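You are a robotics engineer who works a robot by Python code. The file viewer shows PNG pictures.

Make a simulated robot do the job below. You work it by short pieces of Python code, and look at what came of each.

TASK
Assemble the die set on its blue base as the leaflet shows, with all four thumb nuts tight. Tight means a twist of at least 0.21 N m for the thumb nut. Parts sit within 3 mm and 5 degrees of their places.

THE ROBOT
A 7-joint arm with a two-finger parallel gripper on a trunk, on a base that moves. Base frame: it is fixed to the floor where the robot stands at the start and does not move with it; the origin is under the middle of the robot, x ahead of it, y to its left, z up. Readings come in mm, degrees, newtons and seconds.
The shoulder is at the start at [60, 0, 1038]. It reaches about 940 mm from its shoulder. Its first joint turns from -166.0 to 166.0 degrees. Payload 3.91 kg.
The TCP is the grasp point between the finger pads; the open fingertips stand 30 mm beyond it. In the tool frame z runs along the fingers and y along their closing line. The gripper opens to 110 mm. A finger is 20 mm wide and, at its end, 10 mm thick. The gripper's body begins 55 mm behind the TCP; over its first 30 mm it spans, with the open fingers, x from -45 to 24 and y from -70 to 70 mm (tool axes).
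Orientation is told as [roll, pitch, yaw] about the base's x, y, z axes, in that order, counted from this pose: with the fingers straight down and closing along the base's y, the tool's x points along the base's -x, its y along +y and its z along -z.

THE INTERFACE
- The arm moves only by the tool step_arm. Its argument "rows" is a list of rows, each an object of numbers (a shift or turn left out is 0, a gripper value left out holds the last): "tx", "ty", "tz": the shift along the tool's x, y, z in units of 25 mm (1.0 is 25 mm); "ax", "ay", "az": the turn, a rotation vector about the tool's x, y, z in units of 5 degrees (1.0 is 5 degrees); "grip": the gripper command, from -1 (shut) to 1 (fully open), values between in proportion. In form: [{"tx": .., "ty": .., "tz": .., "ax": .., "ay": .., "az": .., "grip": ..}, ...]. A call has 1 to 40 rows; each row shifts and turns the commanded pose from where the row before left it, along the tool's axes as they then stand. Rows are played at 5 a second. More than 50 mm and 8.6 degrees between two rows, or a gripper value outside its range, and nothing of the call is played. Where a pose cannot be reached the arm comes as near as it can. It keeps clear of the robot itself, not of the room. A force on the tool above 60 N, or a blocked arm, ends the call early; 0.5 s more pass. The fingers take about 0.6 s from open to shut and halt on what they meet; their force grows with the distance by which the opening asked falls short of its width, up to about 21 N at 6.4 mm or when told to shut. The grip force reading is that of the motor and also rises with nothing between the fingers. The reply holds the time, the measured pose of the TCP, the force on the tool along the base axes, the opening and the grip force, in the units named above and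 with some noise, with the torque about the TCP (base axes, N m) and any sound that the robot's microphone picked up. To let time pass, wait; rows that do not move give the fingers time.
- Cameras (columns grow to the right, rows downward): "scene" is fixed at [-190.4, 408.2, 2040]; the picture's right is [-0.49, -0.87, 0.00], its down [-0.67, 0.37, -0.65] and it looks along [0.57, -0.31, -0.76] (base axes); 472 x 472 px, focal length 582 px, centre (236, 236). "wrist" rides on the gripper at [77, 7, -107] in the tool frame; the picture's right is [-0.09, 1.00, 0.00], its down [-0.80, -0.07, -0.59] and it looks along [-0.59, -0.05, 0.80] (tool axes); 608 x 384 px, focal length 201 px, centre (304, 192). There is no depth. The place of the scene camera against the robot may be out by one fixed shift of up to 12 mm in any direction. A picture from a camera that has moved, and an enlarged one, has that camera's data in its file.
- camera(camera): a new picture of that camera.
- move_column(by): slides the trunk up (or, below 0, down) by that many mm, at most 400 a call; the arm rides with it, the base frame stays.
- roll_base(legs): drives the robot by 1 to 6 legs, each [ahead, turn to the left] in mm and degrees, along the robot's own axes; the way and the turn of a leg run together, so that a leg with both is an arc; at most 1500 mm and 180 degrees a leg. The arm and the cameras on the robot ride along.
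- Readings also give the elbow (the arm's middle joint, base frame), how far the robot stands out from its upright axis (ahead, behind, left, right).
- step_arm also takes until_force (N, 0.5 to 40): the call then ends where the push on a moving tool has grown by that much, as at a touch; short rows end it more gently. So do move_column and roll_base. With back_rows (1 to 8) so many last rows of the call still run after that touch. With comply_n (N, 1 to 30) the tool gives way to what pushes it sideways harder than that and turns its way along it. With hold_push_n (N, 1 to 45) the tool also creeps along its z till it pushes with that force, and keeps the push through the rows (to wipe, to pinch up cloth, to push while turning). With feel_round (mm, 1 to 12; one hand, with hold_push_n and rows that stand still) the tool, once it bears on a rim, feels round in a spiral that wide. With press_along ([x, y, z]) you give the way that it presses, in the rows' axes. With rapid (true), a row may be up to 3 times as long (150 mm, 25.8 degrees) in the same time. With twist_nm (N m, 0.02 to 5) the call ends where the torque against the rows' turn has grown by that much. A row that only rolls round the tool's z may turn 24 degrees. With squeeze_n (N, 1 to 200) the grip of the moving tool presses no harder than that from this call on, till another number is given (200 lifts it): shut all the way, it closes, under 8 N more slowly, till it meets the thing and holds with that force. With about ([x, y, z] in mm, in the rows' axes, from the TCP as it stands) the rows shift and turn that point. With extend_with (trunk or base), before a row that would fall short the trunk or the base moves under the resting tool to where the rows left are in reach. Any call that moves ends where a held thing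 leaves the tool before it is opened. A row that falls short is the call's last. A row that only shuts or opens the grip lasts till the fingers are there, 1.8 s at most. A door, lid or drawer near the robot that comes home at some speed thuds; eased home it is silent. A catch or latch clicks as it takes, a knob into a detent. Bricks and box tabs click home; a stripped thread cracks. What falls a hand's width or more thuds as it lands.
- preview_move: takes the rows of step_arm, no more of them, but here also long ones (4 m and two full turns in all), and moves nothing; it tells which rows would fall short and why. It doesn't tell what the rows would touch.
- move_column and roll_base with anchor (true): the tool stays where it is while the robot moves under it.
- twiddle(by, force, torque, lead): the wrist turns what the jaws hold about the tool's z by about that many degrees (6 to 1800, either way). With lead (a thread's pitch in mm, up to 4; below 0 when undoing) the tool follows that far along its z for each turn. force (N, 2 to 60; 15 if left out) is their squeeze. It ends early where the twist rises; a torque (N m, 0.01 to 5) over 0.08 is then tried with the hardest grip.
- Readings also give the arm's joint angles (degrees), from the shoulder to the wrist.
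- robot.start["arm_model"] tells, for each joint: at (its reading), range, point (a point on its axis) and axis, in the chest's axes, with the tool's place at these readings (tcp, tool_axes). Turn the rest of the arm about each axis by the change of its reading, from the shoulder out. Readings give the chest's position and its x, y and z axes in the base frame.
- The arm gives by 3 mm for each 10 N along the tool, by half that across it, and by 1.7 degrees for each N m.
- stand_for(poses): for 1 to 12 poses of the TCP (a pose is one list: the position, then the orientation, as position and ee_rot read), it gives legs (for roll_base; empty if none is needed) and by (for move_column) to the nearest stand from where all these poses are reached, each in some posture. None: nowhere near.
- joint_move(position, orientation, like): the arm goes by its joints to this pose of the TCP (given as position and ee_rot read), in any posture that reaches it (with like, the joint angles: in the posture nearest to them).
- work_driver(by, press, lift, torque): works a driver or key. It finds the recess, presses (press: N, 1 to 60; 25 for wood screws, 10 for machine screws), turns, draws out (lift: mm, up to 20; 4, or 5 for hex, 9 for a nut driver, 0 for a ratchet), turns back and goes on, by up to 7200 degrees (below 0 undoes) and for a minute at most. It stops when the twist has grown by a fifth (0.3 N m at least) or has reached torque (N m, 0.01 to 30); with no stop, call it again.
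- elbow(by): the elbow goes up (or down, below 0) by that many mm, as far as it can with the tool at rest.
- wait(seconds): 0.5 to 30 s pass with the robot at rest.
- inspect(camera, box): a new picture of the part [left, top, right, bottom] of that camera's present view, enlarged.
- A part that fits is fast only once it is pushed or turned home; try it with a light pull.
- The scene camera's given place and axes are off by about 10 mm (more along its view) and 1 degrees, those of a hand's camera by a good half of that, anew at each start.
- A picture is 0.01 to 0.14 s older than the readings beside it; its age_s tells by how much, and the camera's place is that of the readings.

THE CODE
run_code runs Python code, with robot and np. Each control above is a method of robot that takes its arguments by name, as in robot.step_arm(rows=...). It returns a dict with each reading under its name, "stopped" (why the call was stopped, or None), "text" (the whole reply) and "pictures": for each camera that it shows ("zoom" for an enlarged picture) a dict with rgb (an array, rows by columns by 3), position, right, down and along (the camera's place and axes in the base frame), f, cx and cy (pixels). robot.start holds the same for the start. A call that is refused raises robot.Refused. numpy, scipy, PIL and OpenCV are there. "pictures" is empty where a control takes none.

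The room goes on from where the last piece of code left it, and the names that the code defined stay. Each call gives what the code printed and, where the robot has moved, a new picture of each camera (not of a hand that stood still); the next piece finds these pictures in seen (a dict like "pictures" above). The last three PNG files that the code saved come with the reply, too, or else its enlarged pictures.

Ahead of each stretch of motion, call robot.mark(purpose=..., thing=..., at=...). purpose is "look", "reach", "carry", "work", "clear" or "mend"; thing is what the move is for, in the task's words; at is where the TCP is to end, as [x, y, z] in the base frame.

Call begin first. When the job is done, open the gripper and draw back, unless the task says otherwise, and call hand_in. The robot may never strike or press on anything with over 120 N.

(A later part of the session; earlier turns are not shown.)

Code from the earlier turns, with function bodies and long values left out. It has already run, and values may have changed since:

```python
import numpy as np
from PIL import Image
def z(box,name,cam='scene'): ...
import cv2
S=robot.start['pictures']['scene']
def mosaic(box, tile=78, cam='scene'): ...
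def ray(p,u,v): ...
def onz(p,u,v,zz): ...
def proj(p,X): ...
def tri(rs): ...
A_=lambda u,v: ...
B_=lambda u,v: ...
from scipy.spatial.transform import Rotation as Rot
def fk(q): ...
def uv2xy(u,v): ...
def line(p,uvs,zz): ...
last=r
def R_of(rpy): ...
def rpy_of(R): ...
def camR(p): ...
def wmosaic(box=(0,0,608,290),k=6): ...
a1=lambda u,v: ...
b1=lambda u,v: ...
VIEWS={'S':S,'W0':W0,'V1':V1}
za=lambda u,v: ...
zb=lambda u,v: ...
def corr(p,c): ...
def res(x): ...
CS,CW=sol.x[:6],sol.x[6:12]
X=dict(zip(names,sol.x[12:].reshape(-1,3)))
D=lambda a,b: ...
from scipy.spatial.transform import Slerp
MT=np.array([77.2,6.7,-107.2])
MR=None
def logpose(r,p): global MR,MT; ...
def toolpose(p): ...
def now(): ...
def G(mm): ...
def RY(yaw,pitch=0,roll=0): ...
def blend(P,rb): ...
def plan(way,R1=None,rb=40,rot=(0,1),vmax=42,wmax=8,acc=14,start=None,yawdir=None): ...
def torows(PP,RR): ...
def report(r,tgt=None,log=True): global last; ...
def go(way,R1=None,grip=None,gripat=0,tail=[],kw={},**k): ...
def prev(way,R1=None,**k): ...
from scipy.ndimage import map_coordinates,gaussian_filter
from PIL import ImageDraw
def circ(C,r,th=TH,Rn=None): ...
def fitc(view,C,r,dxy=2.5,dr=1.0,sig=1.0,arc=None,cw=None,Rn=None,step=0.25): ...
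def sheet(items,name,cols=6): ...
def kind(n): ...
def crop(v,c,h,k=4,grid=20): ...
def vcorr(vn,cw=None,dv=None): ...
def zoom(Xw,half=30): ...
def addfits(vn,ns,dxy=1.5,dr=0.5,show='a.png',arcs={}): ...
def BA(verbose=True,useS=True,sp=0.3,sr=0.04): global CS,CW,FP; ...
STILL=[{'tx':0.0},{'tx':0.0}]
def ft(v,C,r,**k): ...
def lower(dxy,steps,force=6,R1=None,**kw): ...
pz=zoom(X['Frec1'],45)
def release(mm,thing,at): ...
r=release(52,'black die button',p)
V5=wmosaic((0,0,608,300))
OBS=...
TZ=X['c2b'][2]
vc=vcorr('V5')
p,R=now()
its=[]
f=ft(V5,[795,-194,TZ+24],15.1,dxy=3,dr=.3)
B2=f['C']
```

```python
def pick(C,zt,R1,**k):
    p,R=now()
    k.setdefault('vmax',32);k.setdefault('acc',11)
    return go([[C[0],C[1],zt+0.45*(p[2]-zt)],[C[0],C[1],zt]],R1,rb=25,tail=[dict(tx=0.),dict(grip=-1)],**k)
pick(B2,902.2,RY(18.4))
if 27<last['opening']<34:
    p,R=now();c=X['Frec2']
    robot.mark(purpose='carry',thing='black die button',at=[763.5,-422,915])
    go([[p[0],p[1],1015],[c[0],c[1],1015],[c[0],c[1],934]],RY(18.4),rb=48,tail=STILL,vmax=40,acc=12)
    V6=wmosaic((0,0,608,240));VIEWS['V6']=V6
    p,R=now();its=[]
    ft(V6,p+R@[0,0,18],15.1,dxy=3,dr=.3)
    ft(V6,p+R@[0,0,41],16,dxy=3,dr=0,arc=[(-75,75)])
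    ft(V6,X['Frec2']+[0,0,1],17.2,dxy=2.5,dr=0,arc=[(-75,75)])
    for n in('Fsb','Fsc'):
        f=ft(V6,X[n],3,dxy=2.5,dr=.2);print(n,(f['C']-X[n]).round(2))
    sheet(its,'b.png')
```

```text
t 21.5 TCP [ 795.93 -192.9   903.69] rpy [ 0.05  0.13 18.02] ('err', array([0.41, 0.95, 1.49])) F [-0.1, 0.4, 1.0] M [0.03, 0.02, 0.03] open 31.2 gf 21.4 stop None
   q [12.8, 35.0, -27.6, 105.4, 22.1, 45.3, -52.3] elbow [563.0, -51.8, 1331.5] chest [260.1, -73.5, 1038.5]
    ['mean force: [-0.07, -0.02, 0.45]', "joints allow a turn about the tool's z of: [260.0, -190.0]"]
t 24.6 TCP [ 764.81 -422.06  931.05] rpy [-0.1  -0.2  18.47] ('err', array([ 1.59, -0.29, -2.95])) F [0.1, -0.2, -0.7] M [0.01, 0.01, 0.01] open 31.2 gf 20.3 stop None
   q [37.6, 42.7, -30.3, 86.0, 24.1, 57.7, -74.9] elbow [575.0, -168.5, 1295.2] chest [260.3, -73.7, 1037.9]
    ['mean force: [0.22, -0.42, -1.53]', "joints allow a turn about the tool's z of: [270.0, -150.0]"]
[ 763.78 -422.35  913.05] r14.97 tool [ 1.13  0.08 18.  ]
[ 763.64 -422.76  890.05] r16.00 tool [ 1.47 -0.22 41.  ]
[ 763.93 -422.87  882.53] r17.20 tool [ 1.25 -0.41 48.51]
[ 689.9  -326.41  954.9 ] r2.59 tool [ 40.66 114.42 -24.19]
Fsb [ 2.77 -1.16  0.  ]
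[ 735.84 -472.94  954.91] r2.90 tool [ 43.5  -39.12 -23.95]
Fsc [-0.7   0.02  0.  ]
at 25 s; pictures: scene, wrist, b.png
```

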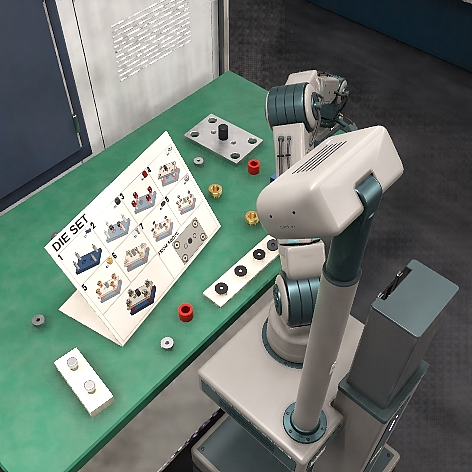

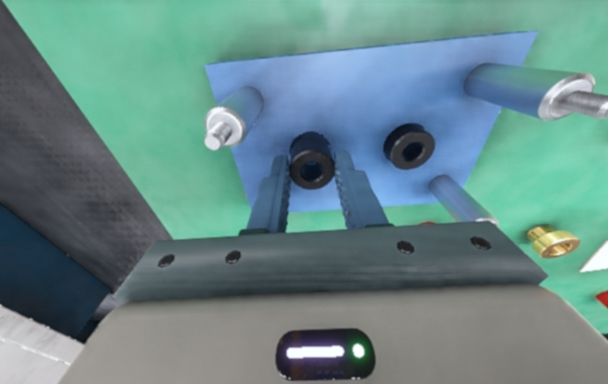

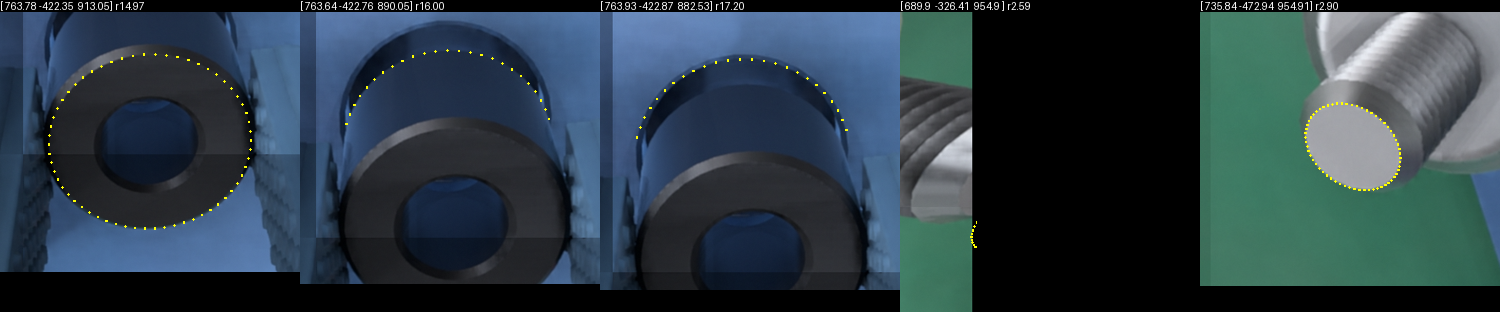

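```python
def edgeimg(v,x0,y0,x1,y1,sig):
    L=np.sqrt(v['rgb'][y0:y1,x0:x1].astype(float)+8)*8
    gx=gaussian_filter(L,(sig,sig,0),order=(0,1,0));gy=gaussian_filter(L,(sig,sig,0),order=(1,0,0))
    return (gx*gx).sum(2),(gx*gy).sum(2),(gy*gy).sum(2)
def fitm(view,C,rings,dxy=2.5,dz=0,sig=1.0,Rn=None,step=0.25,size=300):
    """rings: (offset or dz, r, arcs or None); rigid shift fit"""
    v=corr(view,CW);C=np.array(C,float);Rn=np.eye(3) if Rn is None else Rn
    P=[];P2=[]
    for off,r,arc in rings:
        c=C+Rn@(np.array([0,0,off]) if np.ndim(off)==0 else np.array(off))
        d=Rn.T@(v['position']-c);a0=np.arctan2(d[1],d[0])
        th=a0+np.radians(np.concatenate([np.arange(a,b,4.) for a,b in (arc or [(0,360)])]))
        P.append(circ(c,r,th,Rn));P2.append(circ(c,r,th+.01,Rn))
    P=np.concatenate(P);P2=np.concatenate(P2);p=proj(v,P);H,W=v['rgb'].shape[:2]
    ok=(p[:,0]>10)&(p[:,0]<W-10)&(p[:,1]>10)&(p[:,1]<H-10);P,P2,p=P[ok],P2[ok],p[ok]
    tn=proj(v,P2)-p;n=np.stack([tn[:,1],-tn[:,0]],1);n/=np.linalg.norm(n,axis=1)[:,None]
    m=(dxy+dz+2)*v['f']/np.min((P-v['position'])@v['along'])*1.3
    x0,y0=np.clip(p.min(0)-m,0,[W-2,H-2]).astype(int);x1,y1=np.clip(p.max(0)+m,2,[W,H]).astype(int)
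    Jxx,Jxy,Jyy=edgeimg(v,x0,y0,x1,y1,sig)
    def score(par):
        q=proj(v,P[None]+par[:,None,:])-[x0+.5,y0+.5];co=[q[...,1],q[...,0]]
        e=map_coordinates(Jxx,co,order=1)*n[:,0]**2+2*map_coordinates(Jxy,co,order=1)*n[:,0]*n[:,1]+map_coordinates(Jyy,co,order=1)*n[:,1]**2
        return np.log1p(np.sqrt(np.maximum(e,0))).mean(1)
    dr=(P.mean(0)-v['position']);dr/=abs(dr[2]);B=np.array([[1,0,0],[0,1,0],dr])
    g=np.arange(-dxy,dxy+1e-6,step);gz=np.arange(-dz,dz+1e-6,0.5) if dz else [0]
    grid=np.stack(np.meshgrid(g,g,gz),-1).reshape(-1,3)@B;b=grid[np.argmax(score(grid))]
    for st in(step/2,step/5,step/12):
        g=np.arange(-3,4)*st;grid=b+np.stack(np.meshgrid(g,g,2*g if dz else [0]),-1).reshape(-1,3)@B;sc=score(grid);b=grid[np.argmax(sc)]
    k=size/max(x1-x0,y1-y0)
    ov=Image.fromarray((255*(v['rgb'][y0:y1,x0:x1]/255.)**.75).astype(np.uint8)).resize((int((x1-x0)*k),int((y1-y0)*k)),Image.BICUBIC);dd=ImageDraw.Draw(ov)
    for q in (proj(v,P[::2]+b)-[x0,y0])*k: dd.ellipse([q[0]-.7,q[1]-.7,q[0]+.7,q[1]+.7],fill=(255,255,0))
    return dict(C=C+b,s=sc.max(),ov=ov)
def sheet(items,name,cols=4,sz=450):
    n=len(items);cols=min(cols,n);im=Image.new('RGB',(sz*cols,(sz+12)*((n+cols-1)//cols)));d=ImageDraw.Draw(im)
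    for i,(t,o) in enumerate(items):
        im.paste(o,(sz*(i%cols),(sz+12)*(i//cols)+12));d.text((sz*(i%cols),(sz+12)*(i//cols)),t)
    im.save(name)
def fm(v,C,rings,name='',**k):
    k.setdefault('size',450);f=fitm(v,C,rings,**k);p,R=toolpose(v)
    t='%s %s s%.2f'%(name,f['C'].round(2),f['s']);print(t,'tool',(R.T@(f['C']-p)).round(2));its.append((t,f['ov']));return f['C']
its=[];p,R=now()
BLK=[(0,15.05,None),(0,8.3,None),(-1,16.0,[(-80,80)]),(-23,16.0,[(-75,75)])]
REC=[(0,17.2,[(-70,70)]),(-1,16.2,[(-60,60)])]
hb=fm(V6,p+R@[0,0,19.5],BLK,'held',dxy=2,dz=2)
rc=fm(V6,X['Frec2']*[1,1,0]+[0,0,881.5],REC,'rec',dxy=2.5)
b1_=fm(V6,X['Frec1']*[1,1,0]+[0,0,897],BLK[:2],'blk1',dxy=2.5,dz=2)
sc_=fm(V6,X['Fsc'],[(0,3,None),(-73.5,9.75,[(-60,60)])],'sc',dxy=2.5,dz=3)
sheet(its,'b.png')
```

```text
held [ 763.74 -422.39  913.02] s1.73 tool [ 1.18  0.06 18.02]
rec [ 763.66 -422.94  881.5 ] s2.07 tool [ 1.54 -0.39 49.54]
blk1 [ 740.36 -350.21  893.97] s1.69 tool [ 0.55 75.97 36.95]
sc [ 737.03 -473.77  952.65] s2.24 tool [ 42.65 -40.28 -21.69]
at 25 s; pictures: b.png
```

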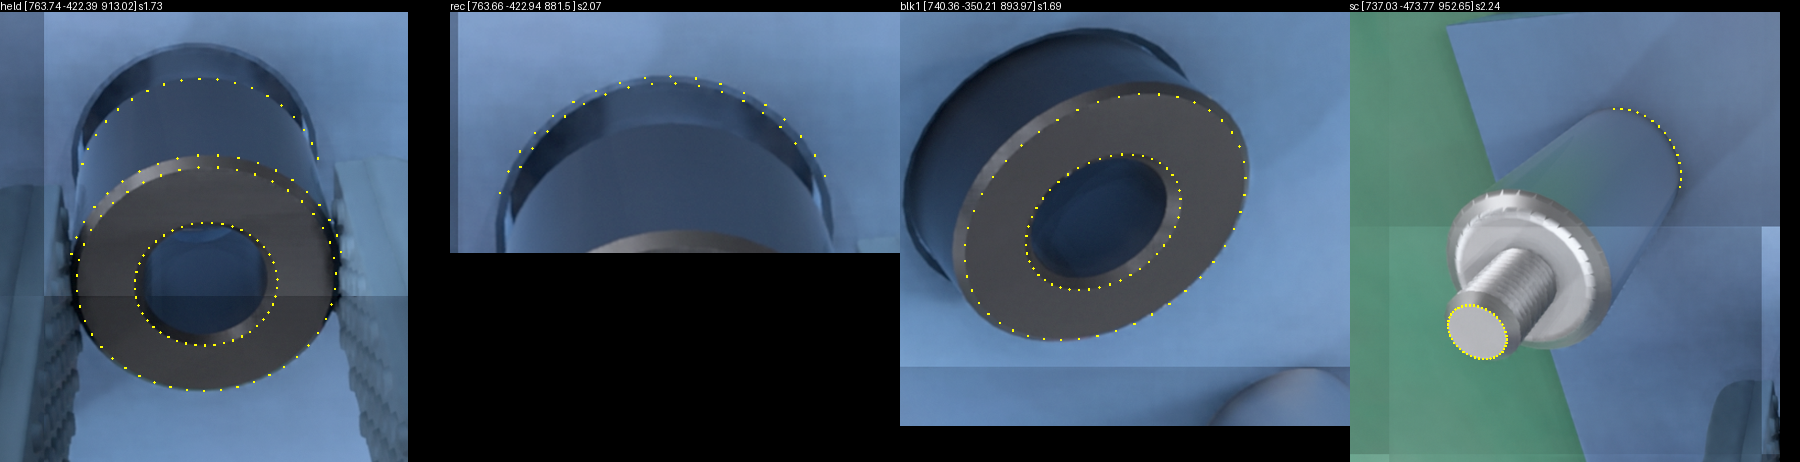

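```python
lower([0.2,-0.3],[4,4,3,2.5,2,2,2,2,1.5],force=6)
pz=zoom(X['Frec2'],45);Image.fromarray(pz['rgb']).save('a.png')
```

```text
t 26.9 TCP [ 763.54 -421.81  913.72] rpy [-0.09 -0.11 18.47]  F [-0.5, 0.4, -0.3] M [0.03, -0.01, -0.02] open 31.2 gf 20.6 stop stopped in row 9: the force on the tool changed by as much as was asked; the commanded pose now lies on the row's line, as far along as the tool got
   q [38.1, 44.0, -29.5, 86.6, 24.7, 55.7, -75.4] elbow [584.4, -175.8, 1287.6] chest [260.2, -73.6, 1037.9]
    ["joints allow a turn about the tool's z of: [270.0, -150.0]", "stopped in row 9: the force on the tool changed by as much as was asked; the commanded pose now lies on the row's line, as far along as the tool got"]
at 27 s; pictures: scene, wrist, a.png
```

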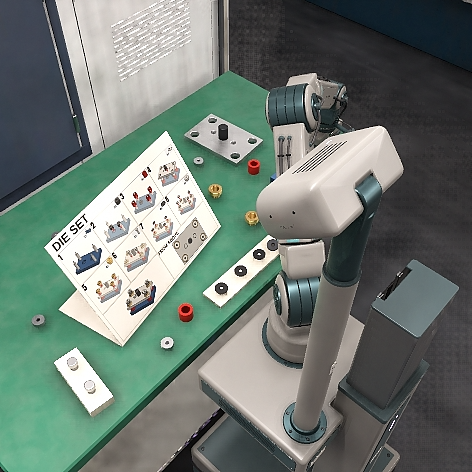

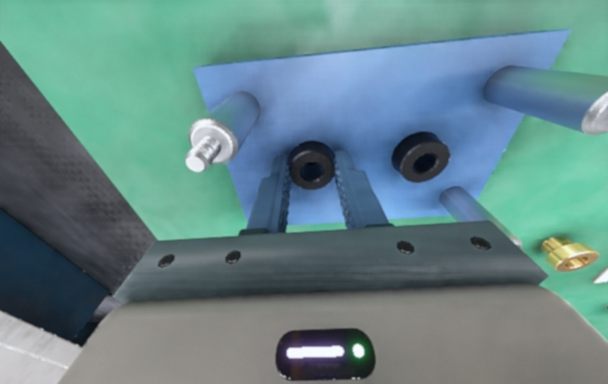

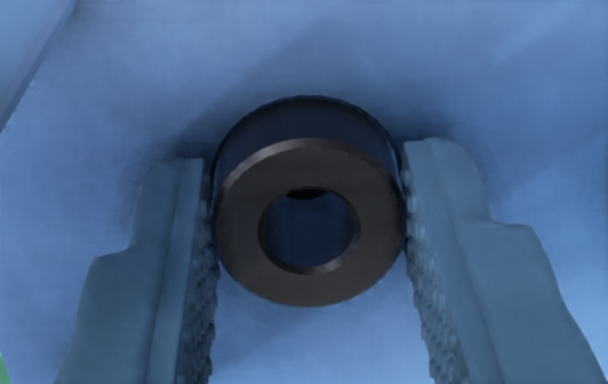

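```python
print(onz(vcorr('V4'),572*6,302*6,TZ+18),onz(corr(V6,CW),606*6,298*6,TZ+20))
LR=np.array([701.2,-65.5,TZ+3]);LL=np.array([495.4,299,TZ+3]);le=(LL-LR)/np.linalg.norm(LL-LR);ln=np.array([le[1],-le[0],0])
Sc=corr(S,CS)
for uv,q in [(B_(266,344),LL),(A_(98,247),LR)]:
    o,d=ray(Sc,*uv); t=((q-o)@le)/(d@le); T=o+t*d;print('top',T.round(0),((T-q)@ln).round(1),np.linalg.norm(T-q).round(1))
for k,uv,h in [('nut3',B_(229,778),16),('nut4',B_(342,275),16),('p1',B_(434,1026),62),('p2',B_(537,1166),62),('foot',B_(352,718),2),('knob',A_(439,220),60),('knobfoot',A_(440,281),16)]:
    Q=onz(Sc,*uv,TZ+h);print(k,Q.round(1),'d,s',((Q-LR)@ln).round(0),((Q-LR)@le).round(0))
# which table points behind the leaflet would a hand pose see?
bodypoly=np.array([[0,384],[60,384],[115,300],[157,240],[212,232],[258,156],[275,156],[268,234],[366,226],[349,150],[365,148],[420,220],[490,220],[550,276],[540,286],[608,350],[608,384]],np.float32)
def camat(p,R):
    Rc=R@MR;return corr(dict(position=p+R@MT,right=Rc[:,0],down=Rc[:,1],along=Rc[:,2],f=200.9,cx=304,cy=192),CW)
def blocked(o,Q):
    top=ln*150+[0,0,256];nn=np.cross(le,top);t=((LR-o)@nn)/((Q-o)@nn)
    if not 0<t<1: return False
    Y=o+t*(Q-o)-LR;return 0<Y@le<419 and 0<Y[2]<256
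def vis(p,R):
    c=camat(np.array(p,float),R)
    for d in range(480,180,-40):
        s=''
        for sv in range(640,-60,-30):
            Q=LR+ln*d+le*sv+[0,0,15];uv=proj(c,Q)
            ok=0<uv[0]<604 and 0<uv[1]<384 and (Q-c['position'])@c['along']>0
            s+='.' if not ok else 'g' if cv2.pointPolygonTest(bodypoly,(float(uv[0]),float(uv[1])),False)>=0 else 'L' if blocked(c['position'],Q) else '#'
        print(d,s)
for p,R in [([844,-252,1015],RY(18)),([844,-252,1015],RY(35)),([844,-252,1060],RY(25))]:
    print(p,rpy_of(R).round());vis(p,R)
```

```text
[898.64136774 136.19650326 878.22050523] [894.4836311   84.16603168 880.22050523]
top [ 627.  373. 1125.] 150.6 302.1
top [ 831.    8. 1124.] 149.6 300.7
nut3 [649.2 443.4 876.2] d,s 205.0 469.0
nut4 [871.4 324.2 876.2] d,s 340.0 256.0
p1 [481.7 410.1 922.2] d,s 43.0 522.0
p2 [413.8 397.3 922.2] d,s -23.0 544.0
foot [662.4 393.2 862.2] d,s 192.0 419.0
knob [ 997.  -235.7  920.2] d,s 174.0 -294.0
knobfoot [1002.1 -238.5  876.2] d,s 177.0 -299.0
[844, -252, 1015] [ 0.  0. 18.]
480 .............###gggggggg
440 ..............###ggggggg
400 ..............####gggggg
360 ...............####ggggg
320 ................####gggg
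280 ................#####ggg
240 .................#######
200 .................#######
[844, -252, 1015] [ 0.  0. 35.]
480 ....####gggggggggggggggg
440 ......####gggggggggggggg
400 .......#####gggggggggggg
360 ........####gggggggggggg
320 .........#####gggggggggg
280 ..........#####ggggggggg
240 ............#####ggggggg
200 .............L#####ggggg
[844, -252, 1060] [ 0.  0. 25.]
480 ........#####ggggggggggg
440 .........#####gggggggggg
400 ..........######gggggggg
360 ...........######ggggggg
320 ............######gggggg
280 .............#########gg
240 .............L##########
200 ..............L#########
at 27 s; pictures: none, as the robot has not moved
```

```python
p,R=now()
r=release(54,'black die button',p+[0,0,120]);print(r['opening'],r['wrist_force'],r['trunk travel left (down, up)'])
r=robot.move_column(by=r['trunk travel left (down, up)'][1]-2);report(r,log=False)
c=X['Fred3']
robot.mark(purpose='reach',thing='red spacer',at=[float(c[0]),float(c[1]),906])
go([[c[0],c[1],1030]],RY(30),tail=STILL)
V7=wmosaic((0,0,608,384));VIEWS['V7']=V7
Image.fromarray(V7['rgb']).resize((1824,1152)).save('a.png')
```

```text
54.2 [-0.2, 0.2, 0.0] [-483.0, 127.0]
t 29.5 TCP [ 765.05 -421.12 1039.41] rpy [ 0.07 -0.19 18.58]  F [-0.7, 0.1, 0.0] M [-0.01, 0.01, 0.01] open 54.2 gf 0.1 stop None
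   q [38.1, 44.1, -29.5, 86.8, 24.8, 55.6, -75.5] elbow [580.1, -172.2, 1418.0] chest [260.6, -73.8, 1163.2]
t 31.7 TCP [ 842.34 -252.01 1030.19] rpy [-0.14 -0.05 29.92] ('err', array([-2.12, -0.19,  0.19])) F [-0.6, 0.7, 0.8] M [0.0, -0.02, -0.01] open 54.2 gf 0.0 stop None
   q [21.0, 41.7, -25.4, 91.2, 21.3, 51.8, -66.2] elbow [596.6, -86.5, 1423.7] chest [260.6, -73.8, 1163.2]
    ['mean force: [0.25, -0.13, 0.07]', "joints allow a turn about the tool's z of: [270.0, -160.0]"]
at 32 s; pictures: scene, wrist, a.png
```

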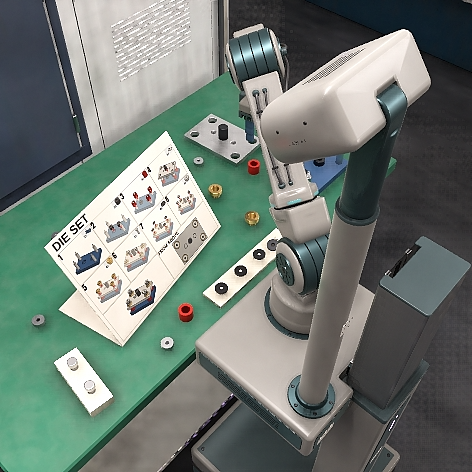

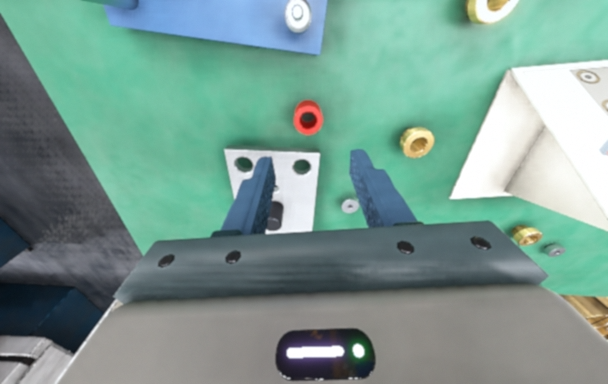

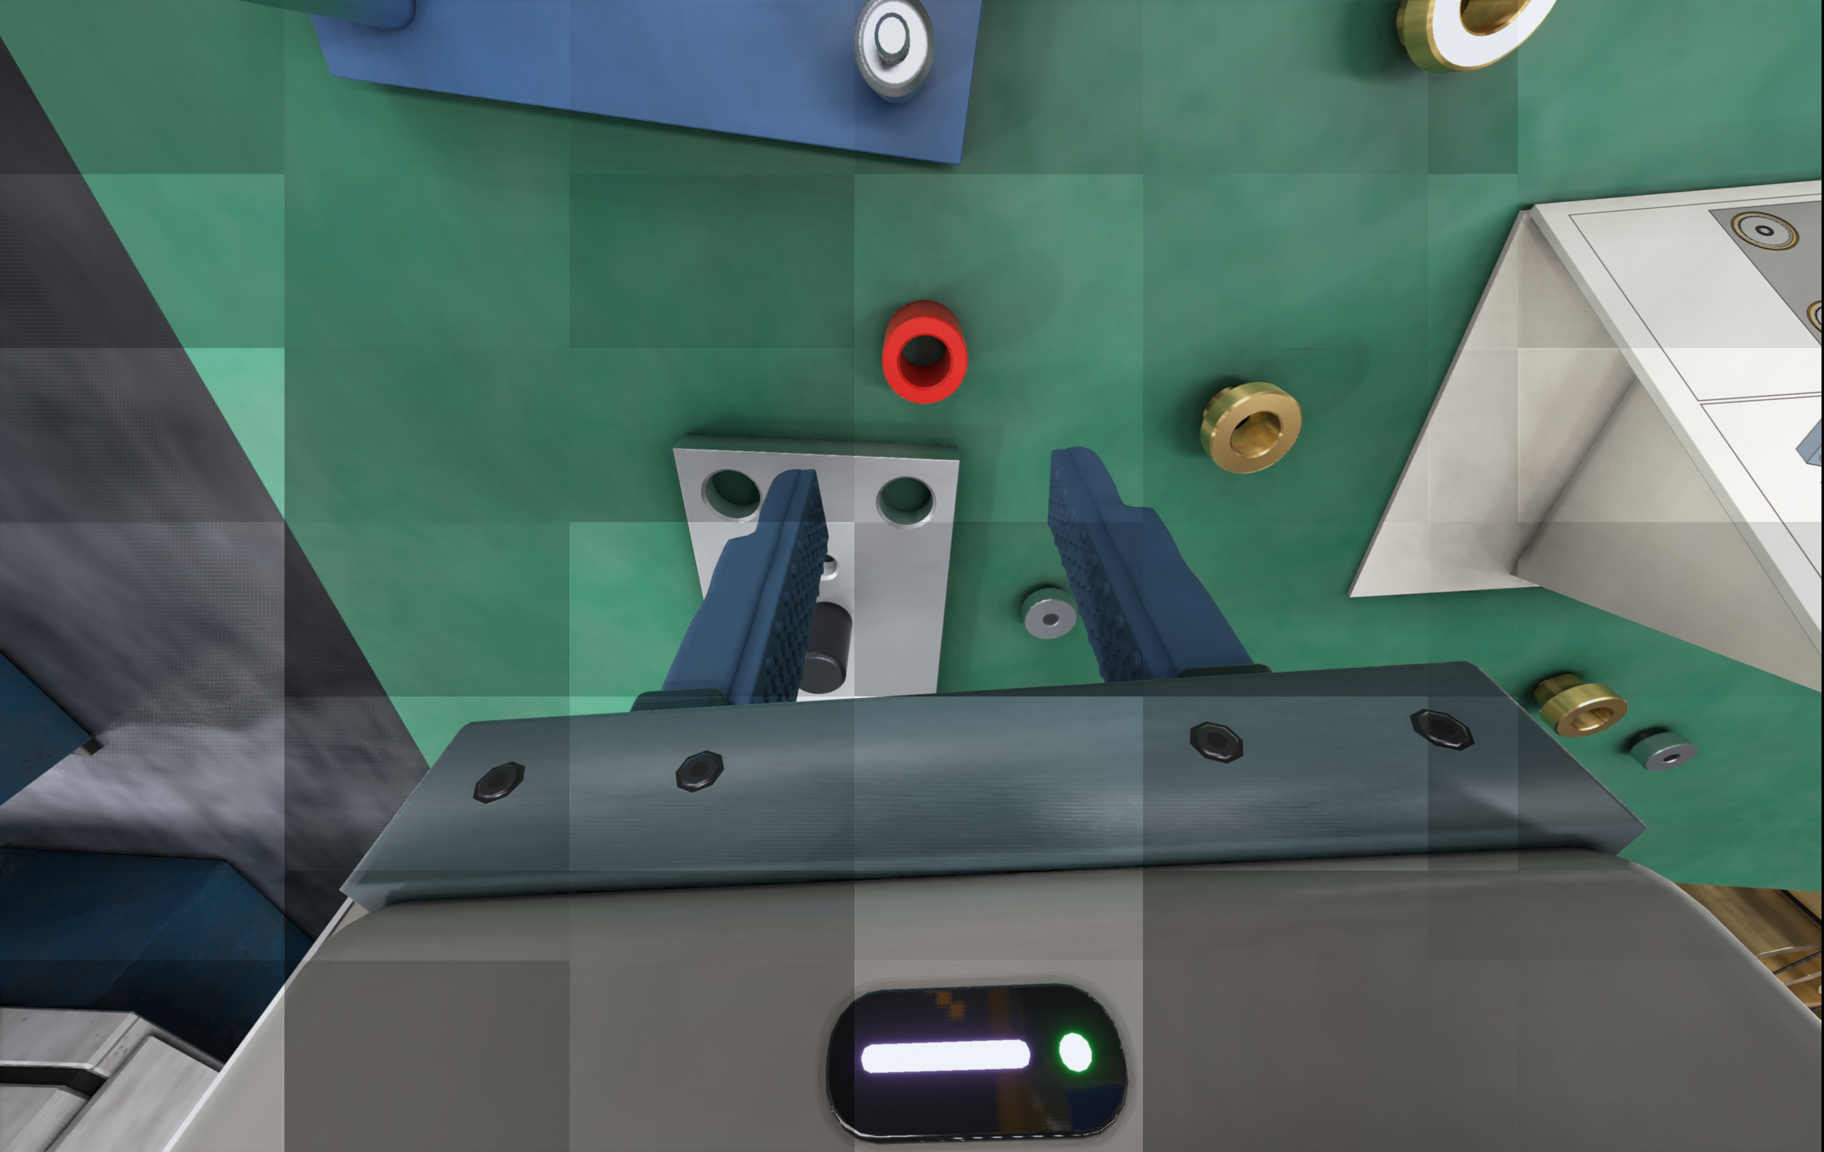

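```python
addfits('V7',['sa','red3','ph3','ph4','br2'],dxy=2.5,dr=0.3)
BA(verbose=False);print(CW.round(2))
vc=vcorr('V7');print('brass3',onz(vc,1590*2,712*2,TZ+25.5),'nut4',onz(vc,1670*2,757*2,TZ+16))
def scan(vn,C,zs,rs,arc=None):
    """edge score of coaxial rings over (z,r); prints the peaks"""
    v=vcorr(vn);C=np.array(C,float);d=v['position']-C;a0=np.arctan2(d[1],d[0])
    th=a0+np.radians(np.concatenate([np.arange(a,b,3.) for a,b in (arc or [(0,360)])]))
    uv=proj(v,np.concatenate([circ([C[0],C[1],z_],rs[-1]+2) for z_ in(zs[0],zs[-1])]));H,W=v['rgb'].shape[:2]
    x0,y0=np.clip(uv.min(0)-8,0,[W-2,H-2]).astype(int);x1,y1=np.clip(uv.max(0)+8,2,[W,H]).astype(int)
    Jxx,Jxy,Jyy=edgeimg(v,x0,y0,x1,y1,1.2);M=np.zeros((len(zs),len(rs)))
    for i,z_ in enumerate(zs):
        for j,r_ in enumerate(rs):
            c=[C[0],C[1],z_];p=proj(v,circ(c,r_,th));tn=proj(v,circ(c,r_,th+.01))-p;n=np.stack([tn[:,1],-tn[:,0]],1);n/=np.linalg.norm(n,axis=1)[:,None]
            q=p-[x0+.5,y0+.5];co=[q[:,1],q[:,0]]
            e=map_coordinates(Jxx,co,order=1)*n[:,0]**2+2*map_coordinates(Jxy,co,order=1)*n[:,0]*n[:,1]+map_coordinates(Jyy,co,order=1)*n[:,1]**2
            M[i,j]=np.log1p(np.sqrt(np.maximum(e,0))).mean()
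    from scipy.ndimage import maximum_filter
    pk=np.argwhere(M==maximum_filter(M,5));pk=sorted(pk,key=lambda ij:-M[tuple(ij)])[:8]
    print(vn,[(round(zs[i]-C[2],2).item(),round(rs[j],2).item(),round(M[i,j],2).item()) for i,j in pk])
c=X['Fsb'];print(c)
for vn in('V3','V4'):
    scan(vn,c,c[2]+np.arange(-22,1.1,.2),np.arange(2.5,11,.1))
    scan(vn,c,c[2]+np.arange(-22,-12,.2),np.arange(7,11,.1),[(-90,90)])
    scan(vn,c,c[2]+np.arange(-78,-70,.2),np.arange(9,11,.1),[(-70,70)])
c=X['Fred1'];print(c)
scan('V3',c,c[2]+np.arange(-2,3,.1),np.arange(9,18,.1));scan('V3',c,c[2]+np.arange(-32,-22,.2),np.arange(15,18,.1),[(-75,75)])
scan('V2',c,c[2]+np.arange(-2,3,.1),np.arange(9,18,.1))
```

```text
[-5.75  0.93  8.77  0.02  0.16 -0.13]
brass3 [863.03289889 206.35752206 885.72050523] nut4 [871.70983376 321.36398205 876.22050523]
[ 687.09928312 -325.16538039  955.04656958]
V3 [(-0.0, 3.0, 1.73), (-15.2, 4.0, 1.69), (-18.0, 10.0, 1.59), (-17.0, 2.5, 1.54), (-9.2, 3.9, 1.51), (-11.6, 3.9, 1.49), (-14.2, 3.9, 1.48), (-7.8, 4.0, 1.45)]
V3 [(-18.0, 9.9, 1.56), (-16.2, 7.2, 1.42), (-15.0, 8.1, 1.41), (-17.6, 7.2, 1.4), (-16.8, 7.7, 1.39), (-15.6, 7.6, 1.33), (-16.0, 8.4, 1.26), (-13.2, 9.5, 1.0)]
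V3 [(-72.4, 10.0, 1.33), (-73.8, 9.5, 1.33), (-71.8, 9.7, 1.21), (-78.0, 9.0, 0.64), (-74.8, 10.1, 0.59), (-73.6, 10.3, 0.58)]
V4 [(-0.0, 3.0, 2.33), (-15.4, 3.9, 1.74), (-1.6, 3.9, 1.57), (-18.0, 9.9, 1.52), (-16.6, 7.6, 1.49), (-15.8, 7.2, 1.47), (-17.4, 7.9, 1.45), (-18.6, 2.5, 1.24)]
V4 [(-18.2, 9.9, 1.69), (-17.4, 7.3, 1.62), (-16.6, 7.6, 1.6), (-15.6, 7.3, 1.56), (-14.4, 7.8, 1.54), (-17.4, 7.9, 1.51), (-19.0, 7.2, 1.5), (-16.6, 9.9, 1.45)]
V4 [(-73.2, 10.0, 1.2), (-71.0, 9.9, 1.16), (-72.4, 10.7, 0.65), (-74.4, 10.9, 0.61)]
[ 602.40504063 -244.56665676  889.34082523]
V3 [(0.0, 10.2, 2.5), (0.3, 16.9, 2.34), (0.9, 11.2, 2.2), (1.2, 16.4, 2.07), (-2.0, 15.0, 0.43), (-1.1, 14.1, 0.11), (1.4, 13.0, 0.11), (0.6, 14.5, 0.11)]
V3 [(-28.2, 17.0, 2.22), (-22.2, 17.2, 0.77), (-30.0, 17.9, 0.74), (-26.4, 15.8, 0.52), (-29.0, 15.0, 0.5), (-27.4, 15.5, 0.5), (-22.6, 15.9, 0.27), (-23.4, 15.5, 0.26)]
V2 [(0.3, 10.1, 2.33), (0.5, 16.9, 2.23), (1.1, 11.2, 2.22), (2.0, 16.5, 2.15), (-1.5, 10.6, 1.97), (2.9, 10.7, 1.91), (-1.9, 12.0, 0.96), (0.3, 12.7, 0.29)]
at 32 s; pictures: a.png
```

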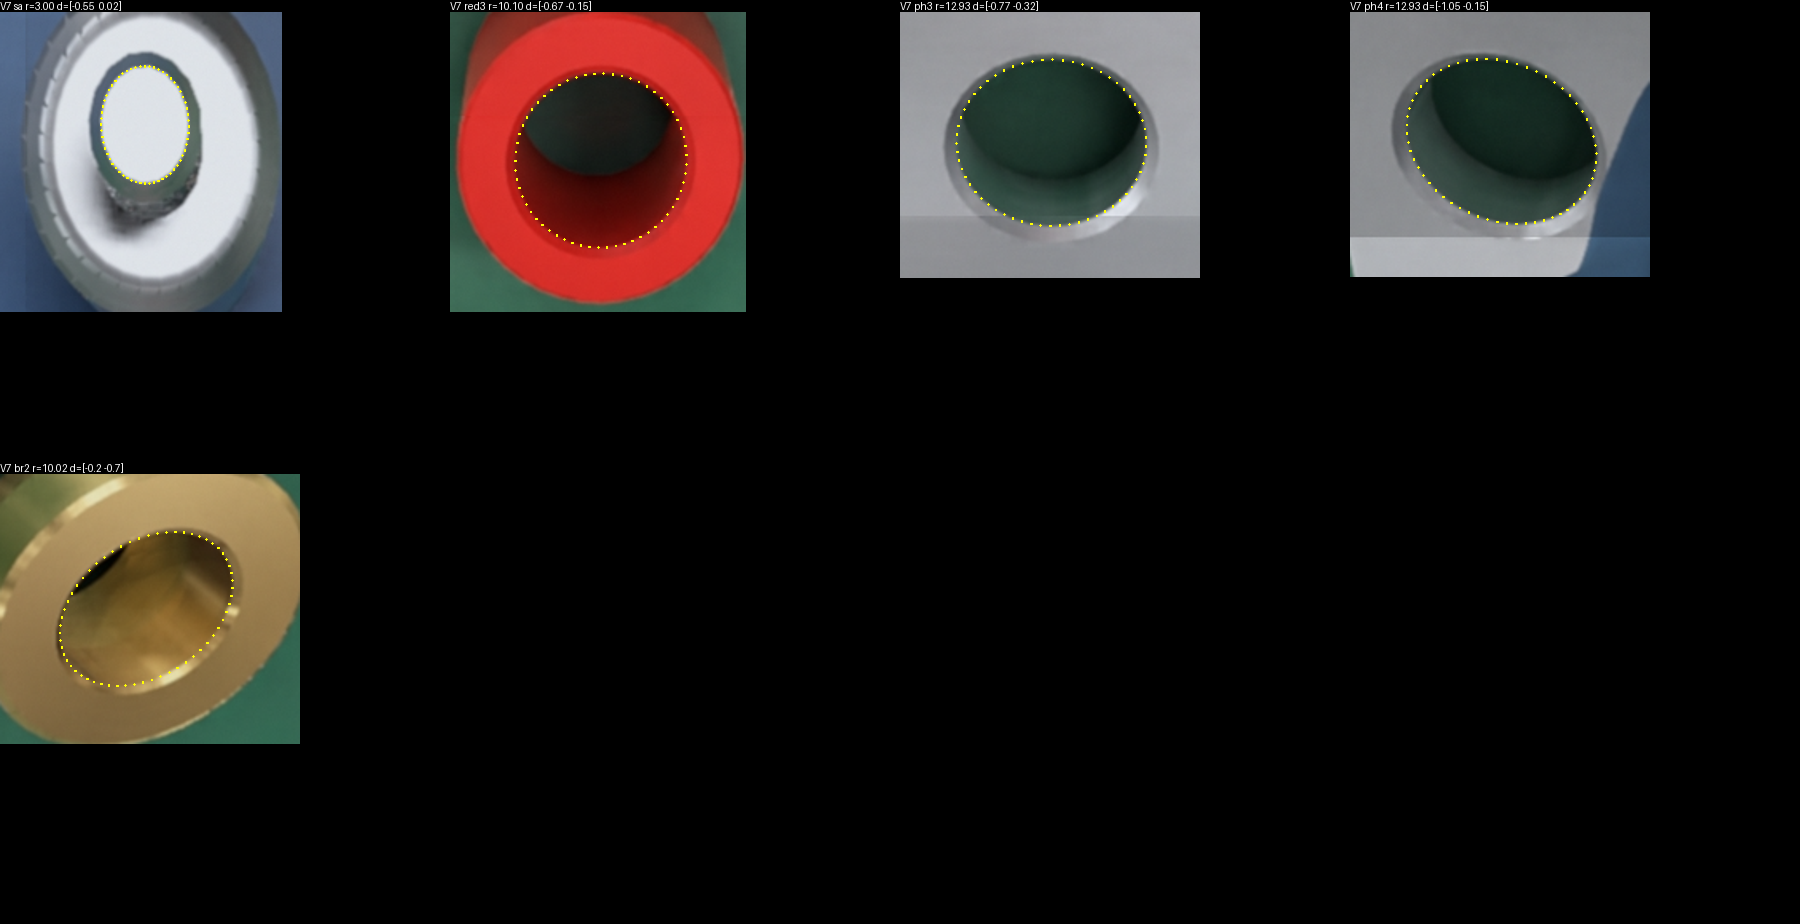

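```python
RED=[(0,11.2,None),(-1,10.2,None),(0,16.4,None),(-0.6,17,None),(-29.4,17,[(-70,70)])]
POST=[(0,3,None),(-16,7.9,[(-100,100)]),(-18,9.95,[(-100,100)]),(-73.5,9.95,[(-60,60)])]
CMD=[np.array([842.7,-252.3,1029.8]),RY(30)]
def step(rows,**kw):
    r=robot.step_arm(rows=rows,**kw)
    p,R=CMD
    for row in rows:
        p=p+R@np.array([row.get(k,0) for k in('tx','ty','tz')])*25
        R=R@Rot.from_rotvec(np.radians(np.array([row.get(k,0) for k in('ax','ay','az')])*5)).as_matrix()
    pt,Rt=now()
    if r['stopped'] or np.linalg.norm(pt-p)>6 or 'hold_push_n' in kw: CMD[:]=[pt,Rt]
    else:
        CMD[:]=[p+0.25*(pt-p),Slerp([0,1],Rot.from_matrix([R,Rt]))(0.25).as_matrix()]
    return r
def sync(): CMD[:]=list(now())
def go(way,R1=None,grip=None,gripat=0,tail=[],head=[],kw={},**k):
    PP,RR,fi=plan(way,R1,start=tuple(CMD),**k);rows=torows(PP,RR)
    if grip is not None:
        for i,row in enumerate(rows):
            if fi[i]>=gripat: row['grip']=G(grip)
    rows=head+rows+tail
    assert len(rows)<=40,len(rows)
    return report(step(rows,**kw),np.array(way[-1],float))
def lower(dxy,steps,force=6,R1=None,**kw):
    p,R=now();PP=[p];RR=[R]
    for i,s in enumerate(steps):
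        PP.append(PP[-1]+np.r_[np.array(dxy[:2]) if i==0 else [0,0],-s]);RR.append(R if R1 is None else R1)
    return report(step(torows(np.array(PP),np.array(RR)),until_force=force,**kw),log=False)
def view(box=(0,0,608,240)):
    return wmosaic(box)
ST={k:X['Fs'+k].copy() for k in 'abcd'};print(ST)
its=[];c=fm(V7,X['Fred3']*[1,1,0]+[0,0,TZ+30],RED,'red3',dxy=2)
pick(c,906.3,RY(30))
if 30<last['opening']<36:
    p,R=now();s=ST['d']
    robot.mark(purpose='carry',thing='red spacer',at=[s[0],s[1],927.5])
    go([[p[0],p[1],1030],[s[0],s[1],1030],[s[0],s[1],1009]],RY(30),rb=[60,25],tail=STILL,vmax=40,acc=12)
    V8=view();p,R=now()
    h=fm(V8,p+R@[0,0,16],RED,'held',dxy=2.5,dz=2)
    t=fm(V8,ST['d'],POST[2:],'post',dxy=2.5)
    t2=fm(V8,ST['c'],POST,'sc',dxy=2.5,dz=2)
    sheet(its,'b.png')
```

```text
{'a': array([ 766.38845027, -298.7219115 ,  955.08774003]), 'b': array([ 687.09928312, -325.16538039,  955.04656958]), 'c': array([ 736.41369813, -472.70251187,  955.06113493]), 'd': array([ 815.62747692, -446.19326402,  955.06977432])}
red3 [ 843.98 -251.93  890.22] s2.14 tool [ -1.33  -0.42 139.97]
t 34.0 TCP [ 845.6  -251.52  908.58] rpy [-0.16 -0.07 29.91] ('err', array([1.62, 0.41, 2.28])) F [0.8, -0.1, 1.2] M [0.0, 0.01, -0.01] open 32.5 gf 21.4 stop None
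   q [24.0, 53.7, -20.8, 91.5, 26.6, 39.7, -69.8] elbow [641.4, -104.2, 1360.8] chest [260.6, -73.8, 1163.5]
    ['mean force: [0.19, -0.16, 0.34]', "joints allow a turn about the tool's z of: [270.0, -160.0]"]
t 36.9 TCP [ 816.17 -448.27 1008.63] rpy [-0.1  -0.04 29.99] ('err', array([ 0.54, -2.08, -0.37])) F [0.1, 0.5, -0.3] M [-0.02, 0.0, -0.02] open 32.5 gf 21.1 stop None
   q [41.8, 53.6, -25.6, 71.9, 23.8, 59.5, -82.4] elbow [609.5, -198.9, 1358.4] chest [260.7, -73.9, 1163.2]
    ['mean force: [0.21, 0.09, -0.74]', "joints allow a turn about the tool's z of: [270.0, -130.0]"]
held [ 816.71 -447.99  990.42] s2.00 tool [-0.6   0.   18.21]
post [ 815.8  -448.12  955.07] s1.39 tool [ 0.28  0.41 53.56]
sc [ 736.3  -474.8   954.05] s2.18 tool [82.47 17.04 54.49]
at 37 s; pictures: scene, wrist, b.png
```

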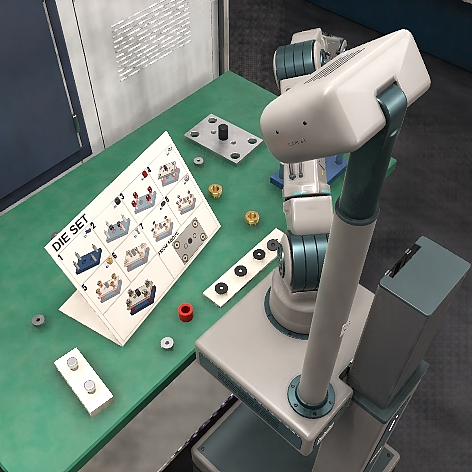

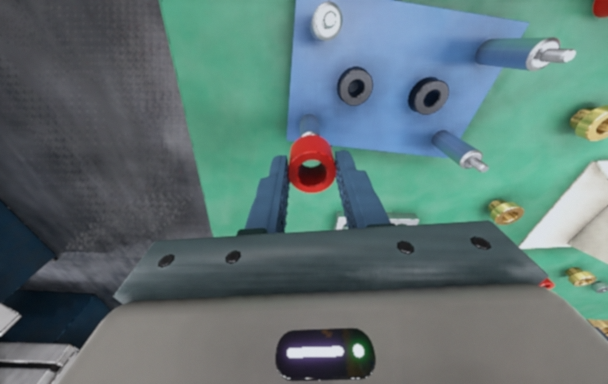

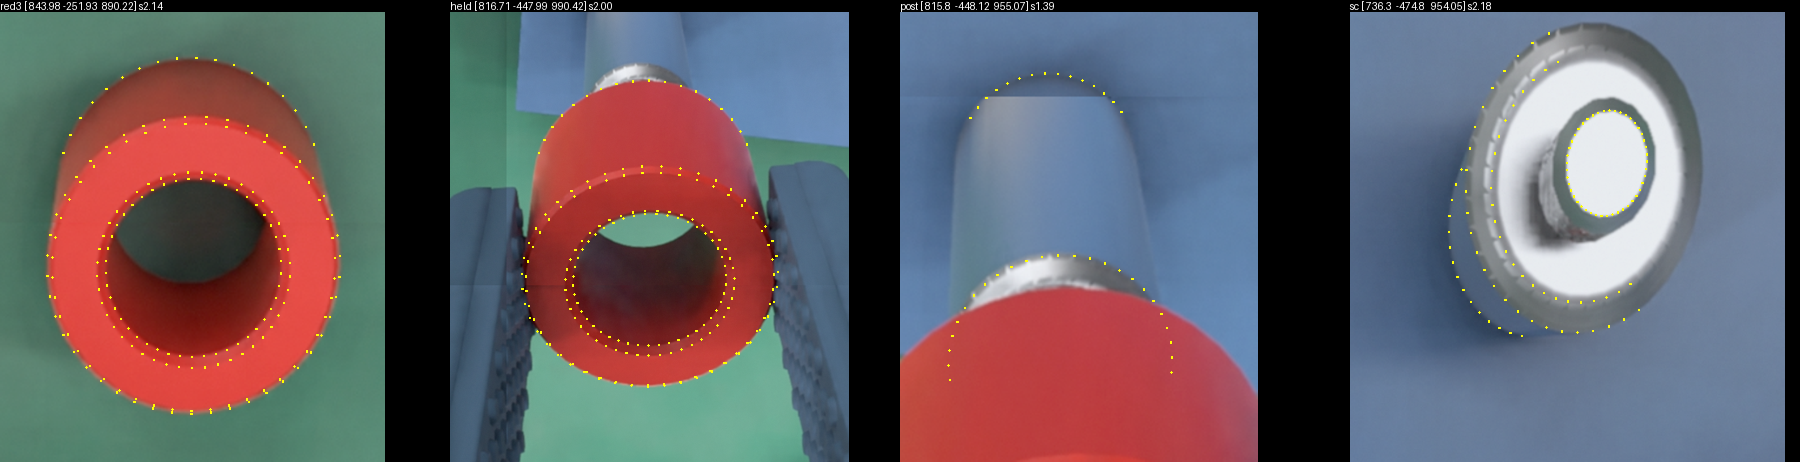

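```python
lower([-0.9,-0.1],[5,5,5,5,3,3]+[5]*9+[4,3,2,2,2],force=8)
pz=zoom(ST['d']-[0,0,50],50);Image.fromarray(pz['rgb']).save('a.png')
print(onz(corr(V8,CW),548*6,285*6,TZ+25))
```

```text
t 41.7 TCP [ 816.3  -447.08  930.19] rpy [-0.24 -0.07 29.9 ]  F [1.0, -0.1, 1.0] M [-0.03, -0.03, -0.01] open 32.5 gf 21.2 stop stopped in row 20: the force on the tool changed by as much as was asked; the commanded pose now lies on the row's line, as far along as the tool got
   q [43.4, 60.1, -22.7, 72.6, 25.1, 52.0, -83.3] elbow [624.8, -217.7, 1321.1] chest [260.7, -73.8, 1163.2]
    ["joints allow a turn about the tool's z of: [270.0, -130.0]", "stopped in row 20: the force on the tool changed by as much as was asked; the commanded pose now lies on the row's line, as far along as the tool got"]
[906.46051854 157.46963077 885.22050523]
at 42 s; pictures: scene, wrist, a.png
```

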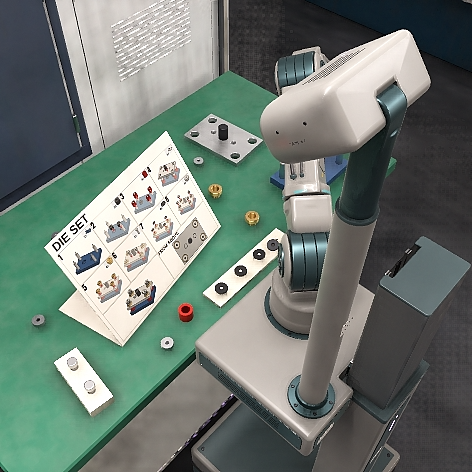

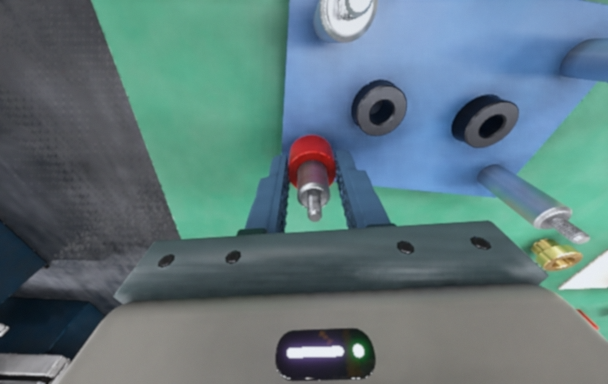

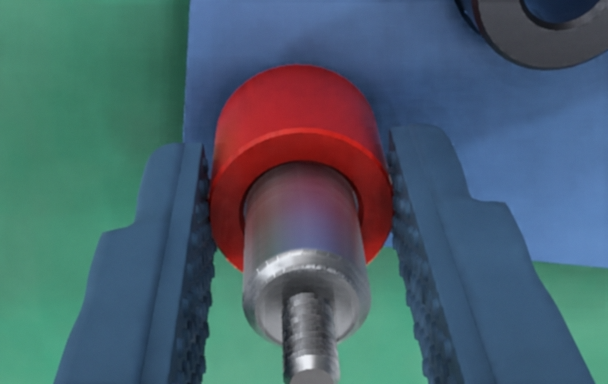

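```python
def chk(way,R1=None,**k):
    PP,RR,fi=plan(way,R1,start=tuple(CMD),**k);r=robot.preview_move(rows=torows(PP,RR));print(len(PP)-1,'rows',r['text']);return 'every row is in reach' in r['text']
print('chest corner',onz(Sc,196,345,1003),onz(Sc,297,448,1003))
p=CMD[0].copy();c=X['Fred1']
way=[[p[0],p[1],1015],[c[0],c[1],1015],[c[0],c[1],906.3]]
if chk(way,RY(30),rb=[45,60]):
    release(54,'red spacer',p+[0,0,70])
    robot.mark(purpose='reach',thing='red spacer',at=[c[0],c[1],906.3])
    go(way,RY(30),rb=[45,60],acc=12,tail=STILL)
    its=[];pz=zoom(c,45);fm(pz,c*[1,1,0]+[0,0,TZ+30],RED,'red1',dxy=4,dz=2);sheet(its,'b.png')
```

```text
chest corner [ 345.56476312  183.05242215 1003.        ] [  74.4779057   120.78463563 1003.        ]
14 rows every row is in reach
t 45.4 TCP [ 599.62 -243.3   906.36] rpy [ 0.15  0.15 30.04] ('err', array([-2.79,  1.27,  0.06])) F [-0.1, -0.3, 0.3] M [0.01, 0.04, 0.0] open 53.8 gf 0.0 stop None
   q [43.0, 35.7, -9.5, 136.0, 31.9, 10.5, -94.3] elbow [544.2, -167.9, 1449.1] chest [260.5, -73.7, 1163.6]
    ['mean force: [0.35, 0.24, -0.29]', "joints allow a turn about the tool's z of: [310.0, -180.0]"]
red1 [ 601.3  -243.2   888.82] s2.07 tool [-1.55 -0.8  17.53]
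at 45 s; pictures: scene, wrist, b.png
```

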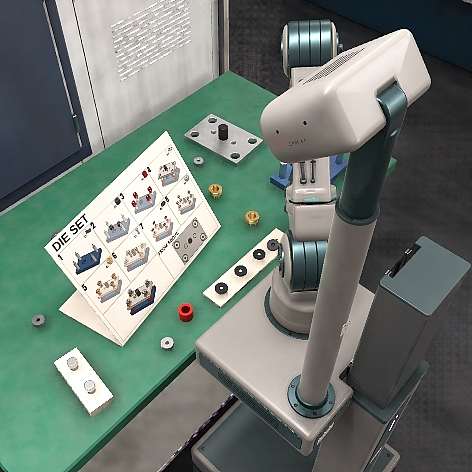

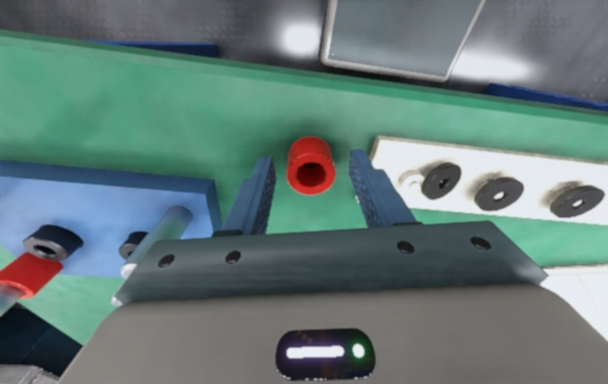

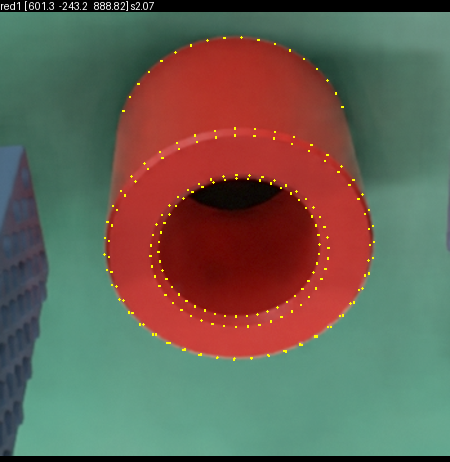

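```python
DC=np.mean(list(ST.values()),0);e1=ST['c']+ST['d']-ST['a']-ST['b'];e2=ST['a']+ST['d']-ST['b']-ST['c']
DYAW=np.degrees(np.arctan2(e1[1],e1[0]))+90;print(DC,DYAW,np.degrees(np.arctan2(e2[1],e2[0])))
def setdie(c,yaw):
    global DC,DYAW,E1,E2,ST
    DC=np.array(c,float);DYAW=yaw;a=np.radians(yaw);E2=np.array([np.cos(a),np.sin(a),0]);E1=np.array([np.sin(a),-np.cos(a),0])
    ST={'a':DC-78*E1+42*E2,'b':DC-78*E1-42*E2,'c':DC+78*E1-42*E2,'d':DC+78*E1+42*E2}
setdie(DC,DYAW)
def seenpt(v,Q,m=6):
    c=corr(v,CW);uv=(proj(c,Q)-[v['cx'],v['cy']])*200.9/v['f']+[304,192]
    if (Q-c['position'])@c['along']<10 or not(m<uv[0]<608-m and m<uv[1]<240-m): return False
    poly=np.array([[115,300],[157,240],[240,230],[274,154],[290,154],[335,150],[350,148],[392,222],[490,220],[550,276],[540,384],[115,384]],np.float32)
    return cv2.pointPolygonTest(poly,(float(uv[0]),float(uv[1])),True)<-m
def diefit(v,k,own=POST[2:],dz=2,dxy=2.5,extra=[]):
    """place of stud k in this view, from all studs in sight"""
    rings=list(own)+list(extra);used=[]
    for j in 'abcd':
        if j!=k and seenpt(v,ST[j]):
            used.append(j);o=ST[j]-ST[k];rings+=[(o,3,None),(o,3,None)]
    return fm(v,ST[k],rings,'die '+k+' via '+''.join(used),dxy=dxy,dz=dz,sig=1.3,size=900 if False else 450)
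def BUT(k): return [(DC+s*38*E1-ST[k]+[0,0,-57.7],r_,None) for s in(-1,1) for r_ in(15.05,8.3) if True]
def grab(dx=0,dy=0,dz=0):
    rows=([dict(tx=dx/25,ty=dy/25,tz=dz/25)] if np.linalg.norm([dx,dy,dz])>0.8 else [])+[dict(grip=-1)]
    return report(step(rows))
grab(-1.2,-0.6)
if 30<last['opening']<36:
    p=CMD[0].copy();s=ST['c']
    robot.mark(purpose='carry',thing='red spacer',at=[s[0],s[1],928])
    go([[p[0],p[1],1030],[s[0],s[1],1030],[s[0],s[1],1011]],RY(30),rb=[45,25],tail=STILL,vmax=40,acc=12)
    V9=view();p,R=now();its=[]
    h=fm(V9,p+R@[0,0,17.5],RED,'held',dxy=2.5,dz=2)
    t=fm(V9,ST['c'],POST[2:],'post',dxy=3)
    t2=diefit(V9,'c',dxy=3)
    sheet(its,'b.png')
```

```text
[ 751.38222711 -385.69576695  955.06630471] 18.47292008552276 18.4734600475921
t 46.1 TCP [ 601.47 -245.97  906.69] rpy [ 0.1   0.04 29.87]  F [0.1, 0.0, -0.4] M [-0.03, 0.01, -0.01] open 33.0 gf 20.8 stop None
   q [42.8, 35.8, -9.6, 135.7, 31.8, 10.7, -94.1] elbow [546.1, -166.3, 1450.2] chest [260.6, -73.8, 1163.6]
    ["joints allow a turn about the tool's z of: [310.0, -180.0]"]
t 49.2 TCP [ 737.08 -473.22 1011.28] rpy [ 0.14  0.11 29.89] ('err', array([ 0.82, -0.23,  0.28])) F [-0.4, 0.5, -0.5] M [0.0, -0.04, 0.02] open 33.2 gf 20.9 stop None
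   q [46.7, 47.6, -25.5, 83.8, 23.1, 54.1, -90.7] elbow [574.8, -214.4, 1396.0] chest [260.7, -73.9, 1163.7]
    ['mean force: [0.14, -0.31, -0.45]', "joints allow a turn about the tool's z of: [290.0, -130.0]"]
held [ 737.53 -472.8   994.03] s1.90 tool [-0.63  0.1  17.25]
post [ 737.24 -473.43  955.07] s1.44 tool [-0.14 -0.41 56.21]
die c via b [ 737.68 -472.84  953.77] s1.76 tool [-0.82 -0.11 57.5 ]
at 49 s; pictures: scene, wrist, b.png
```

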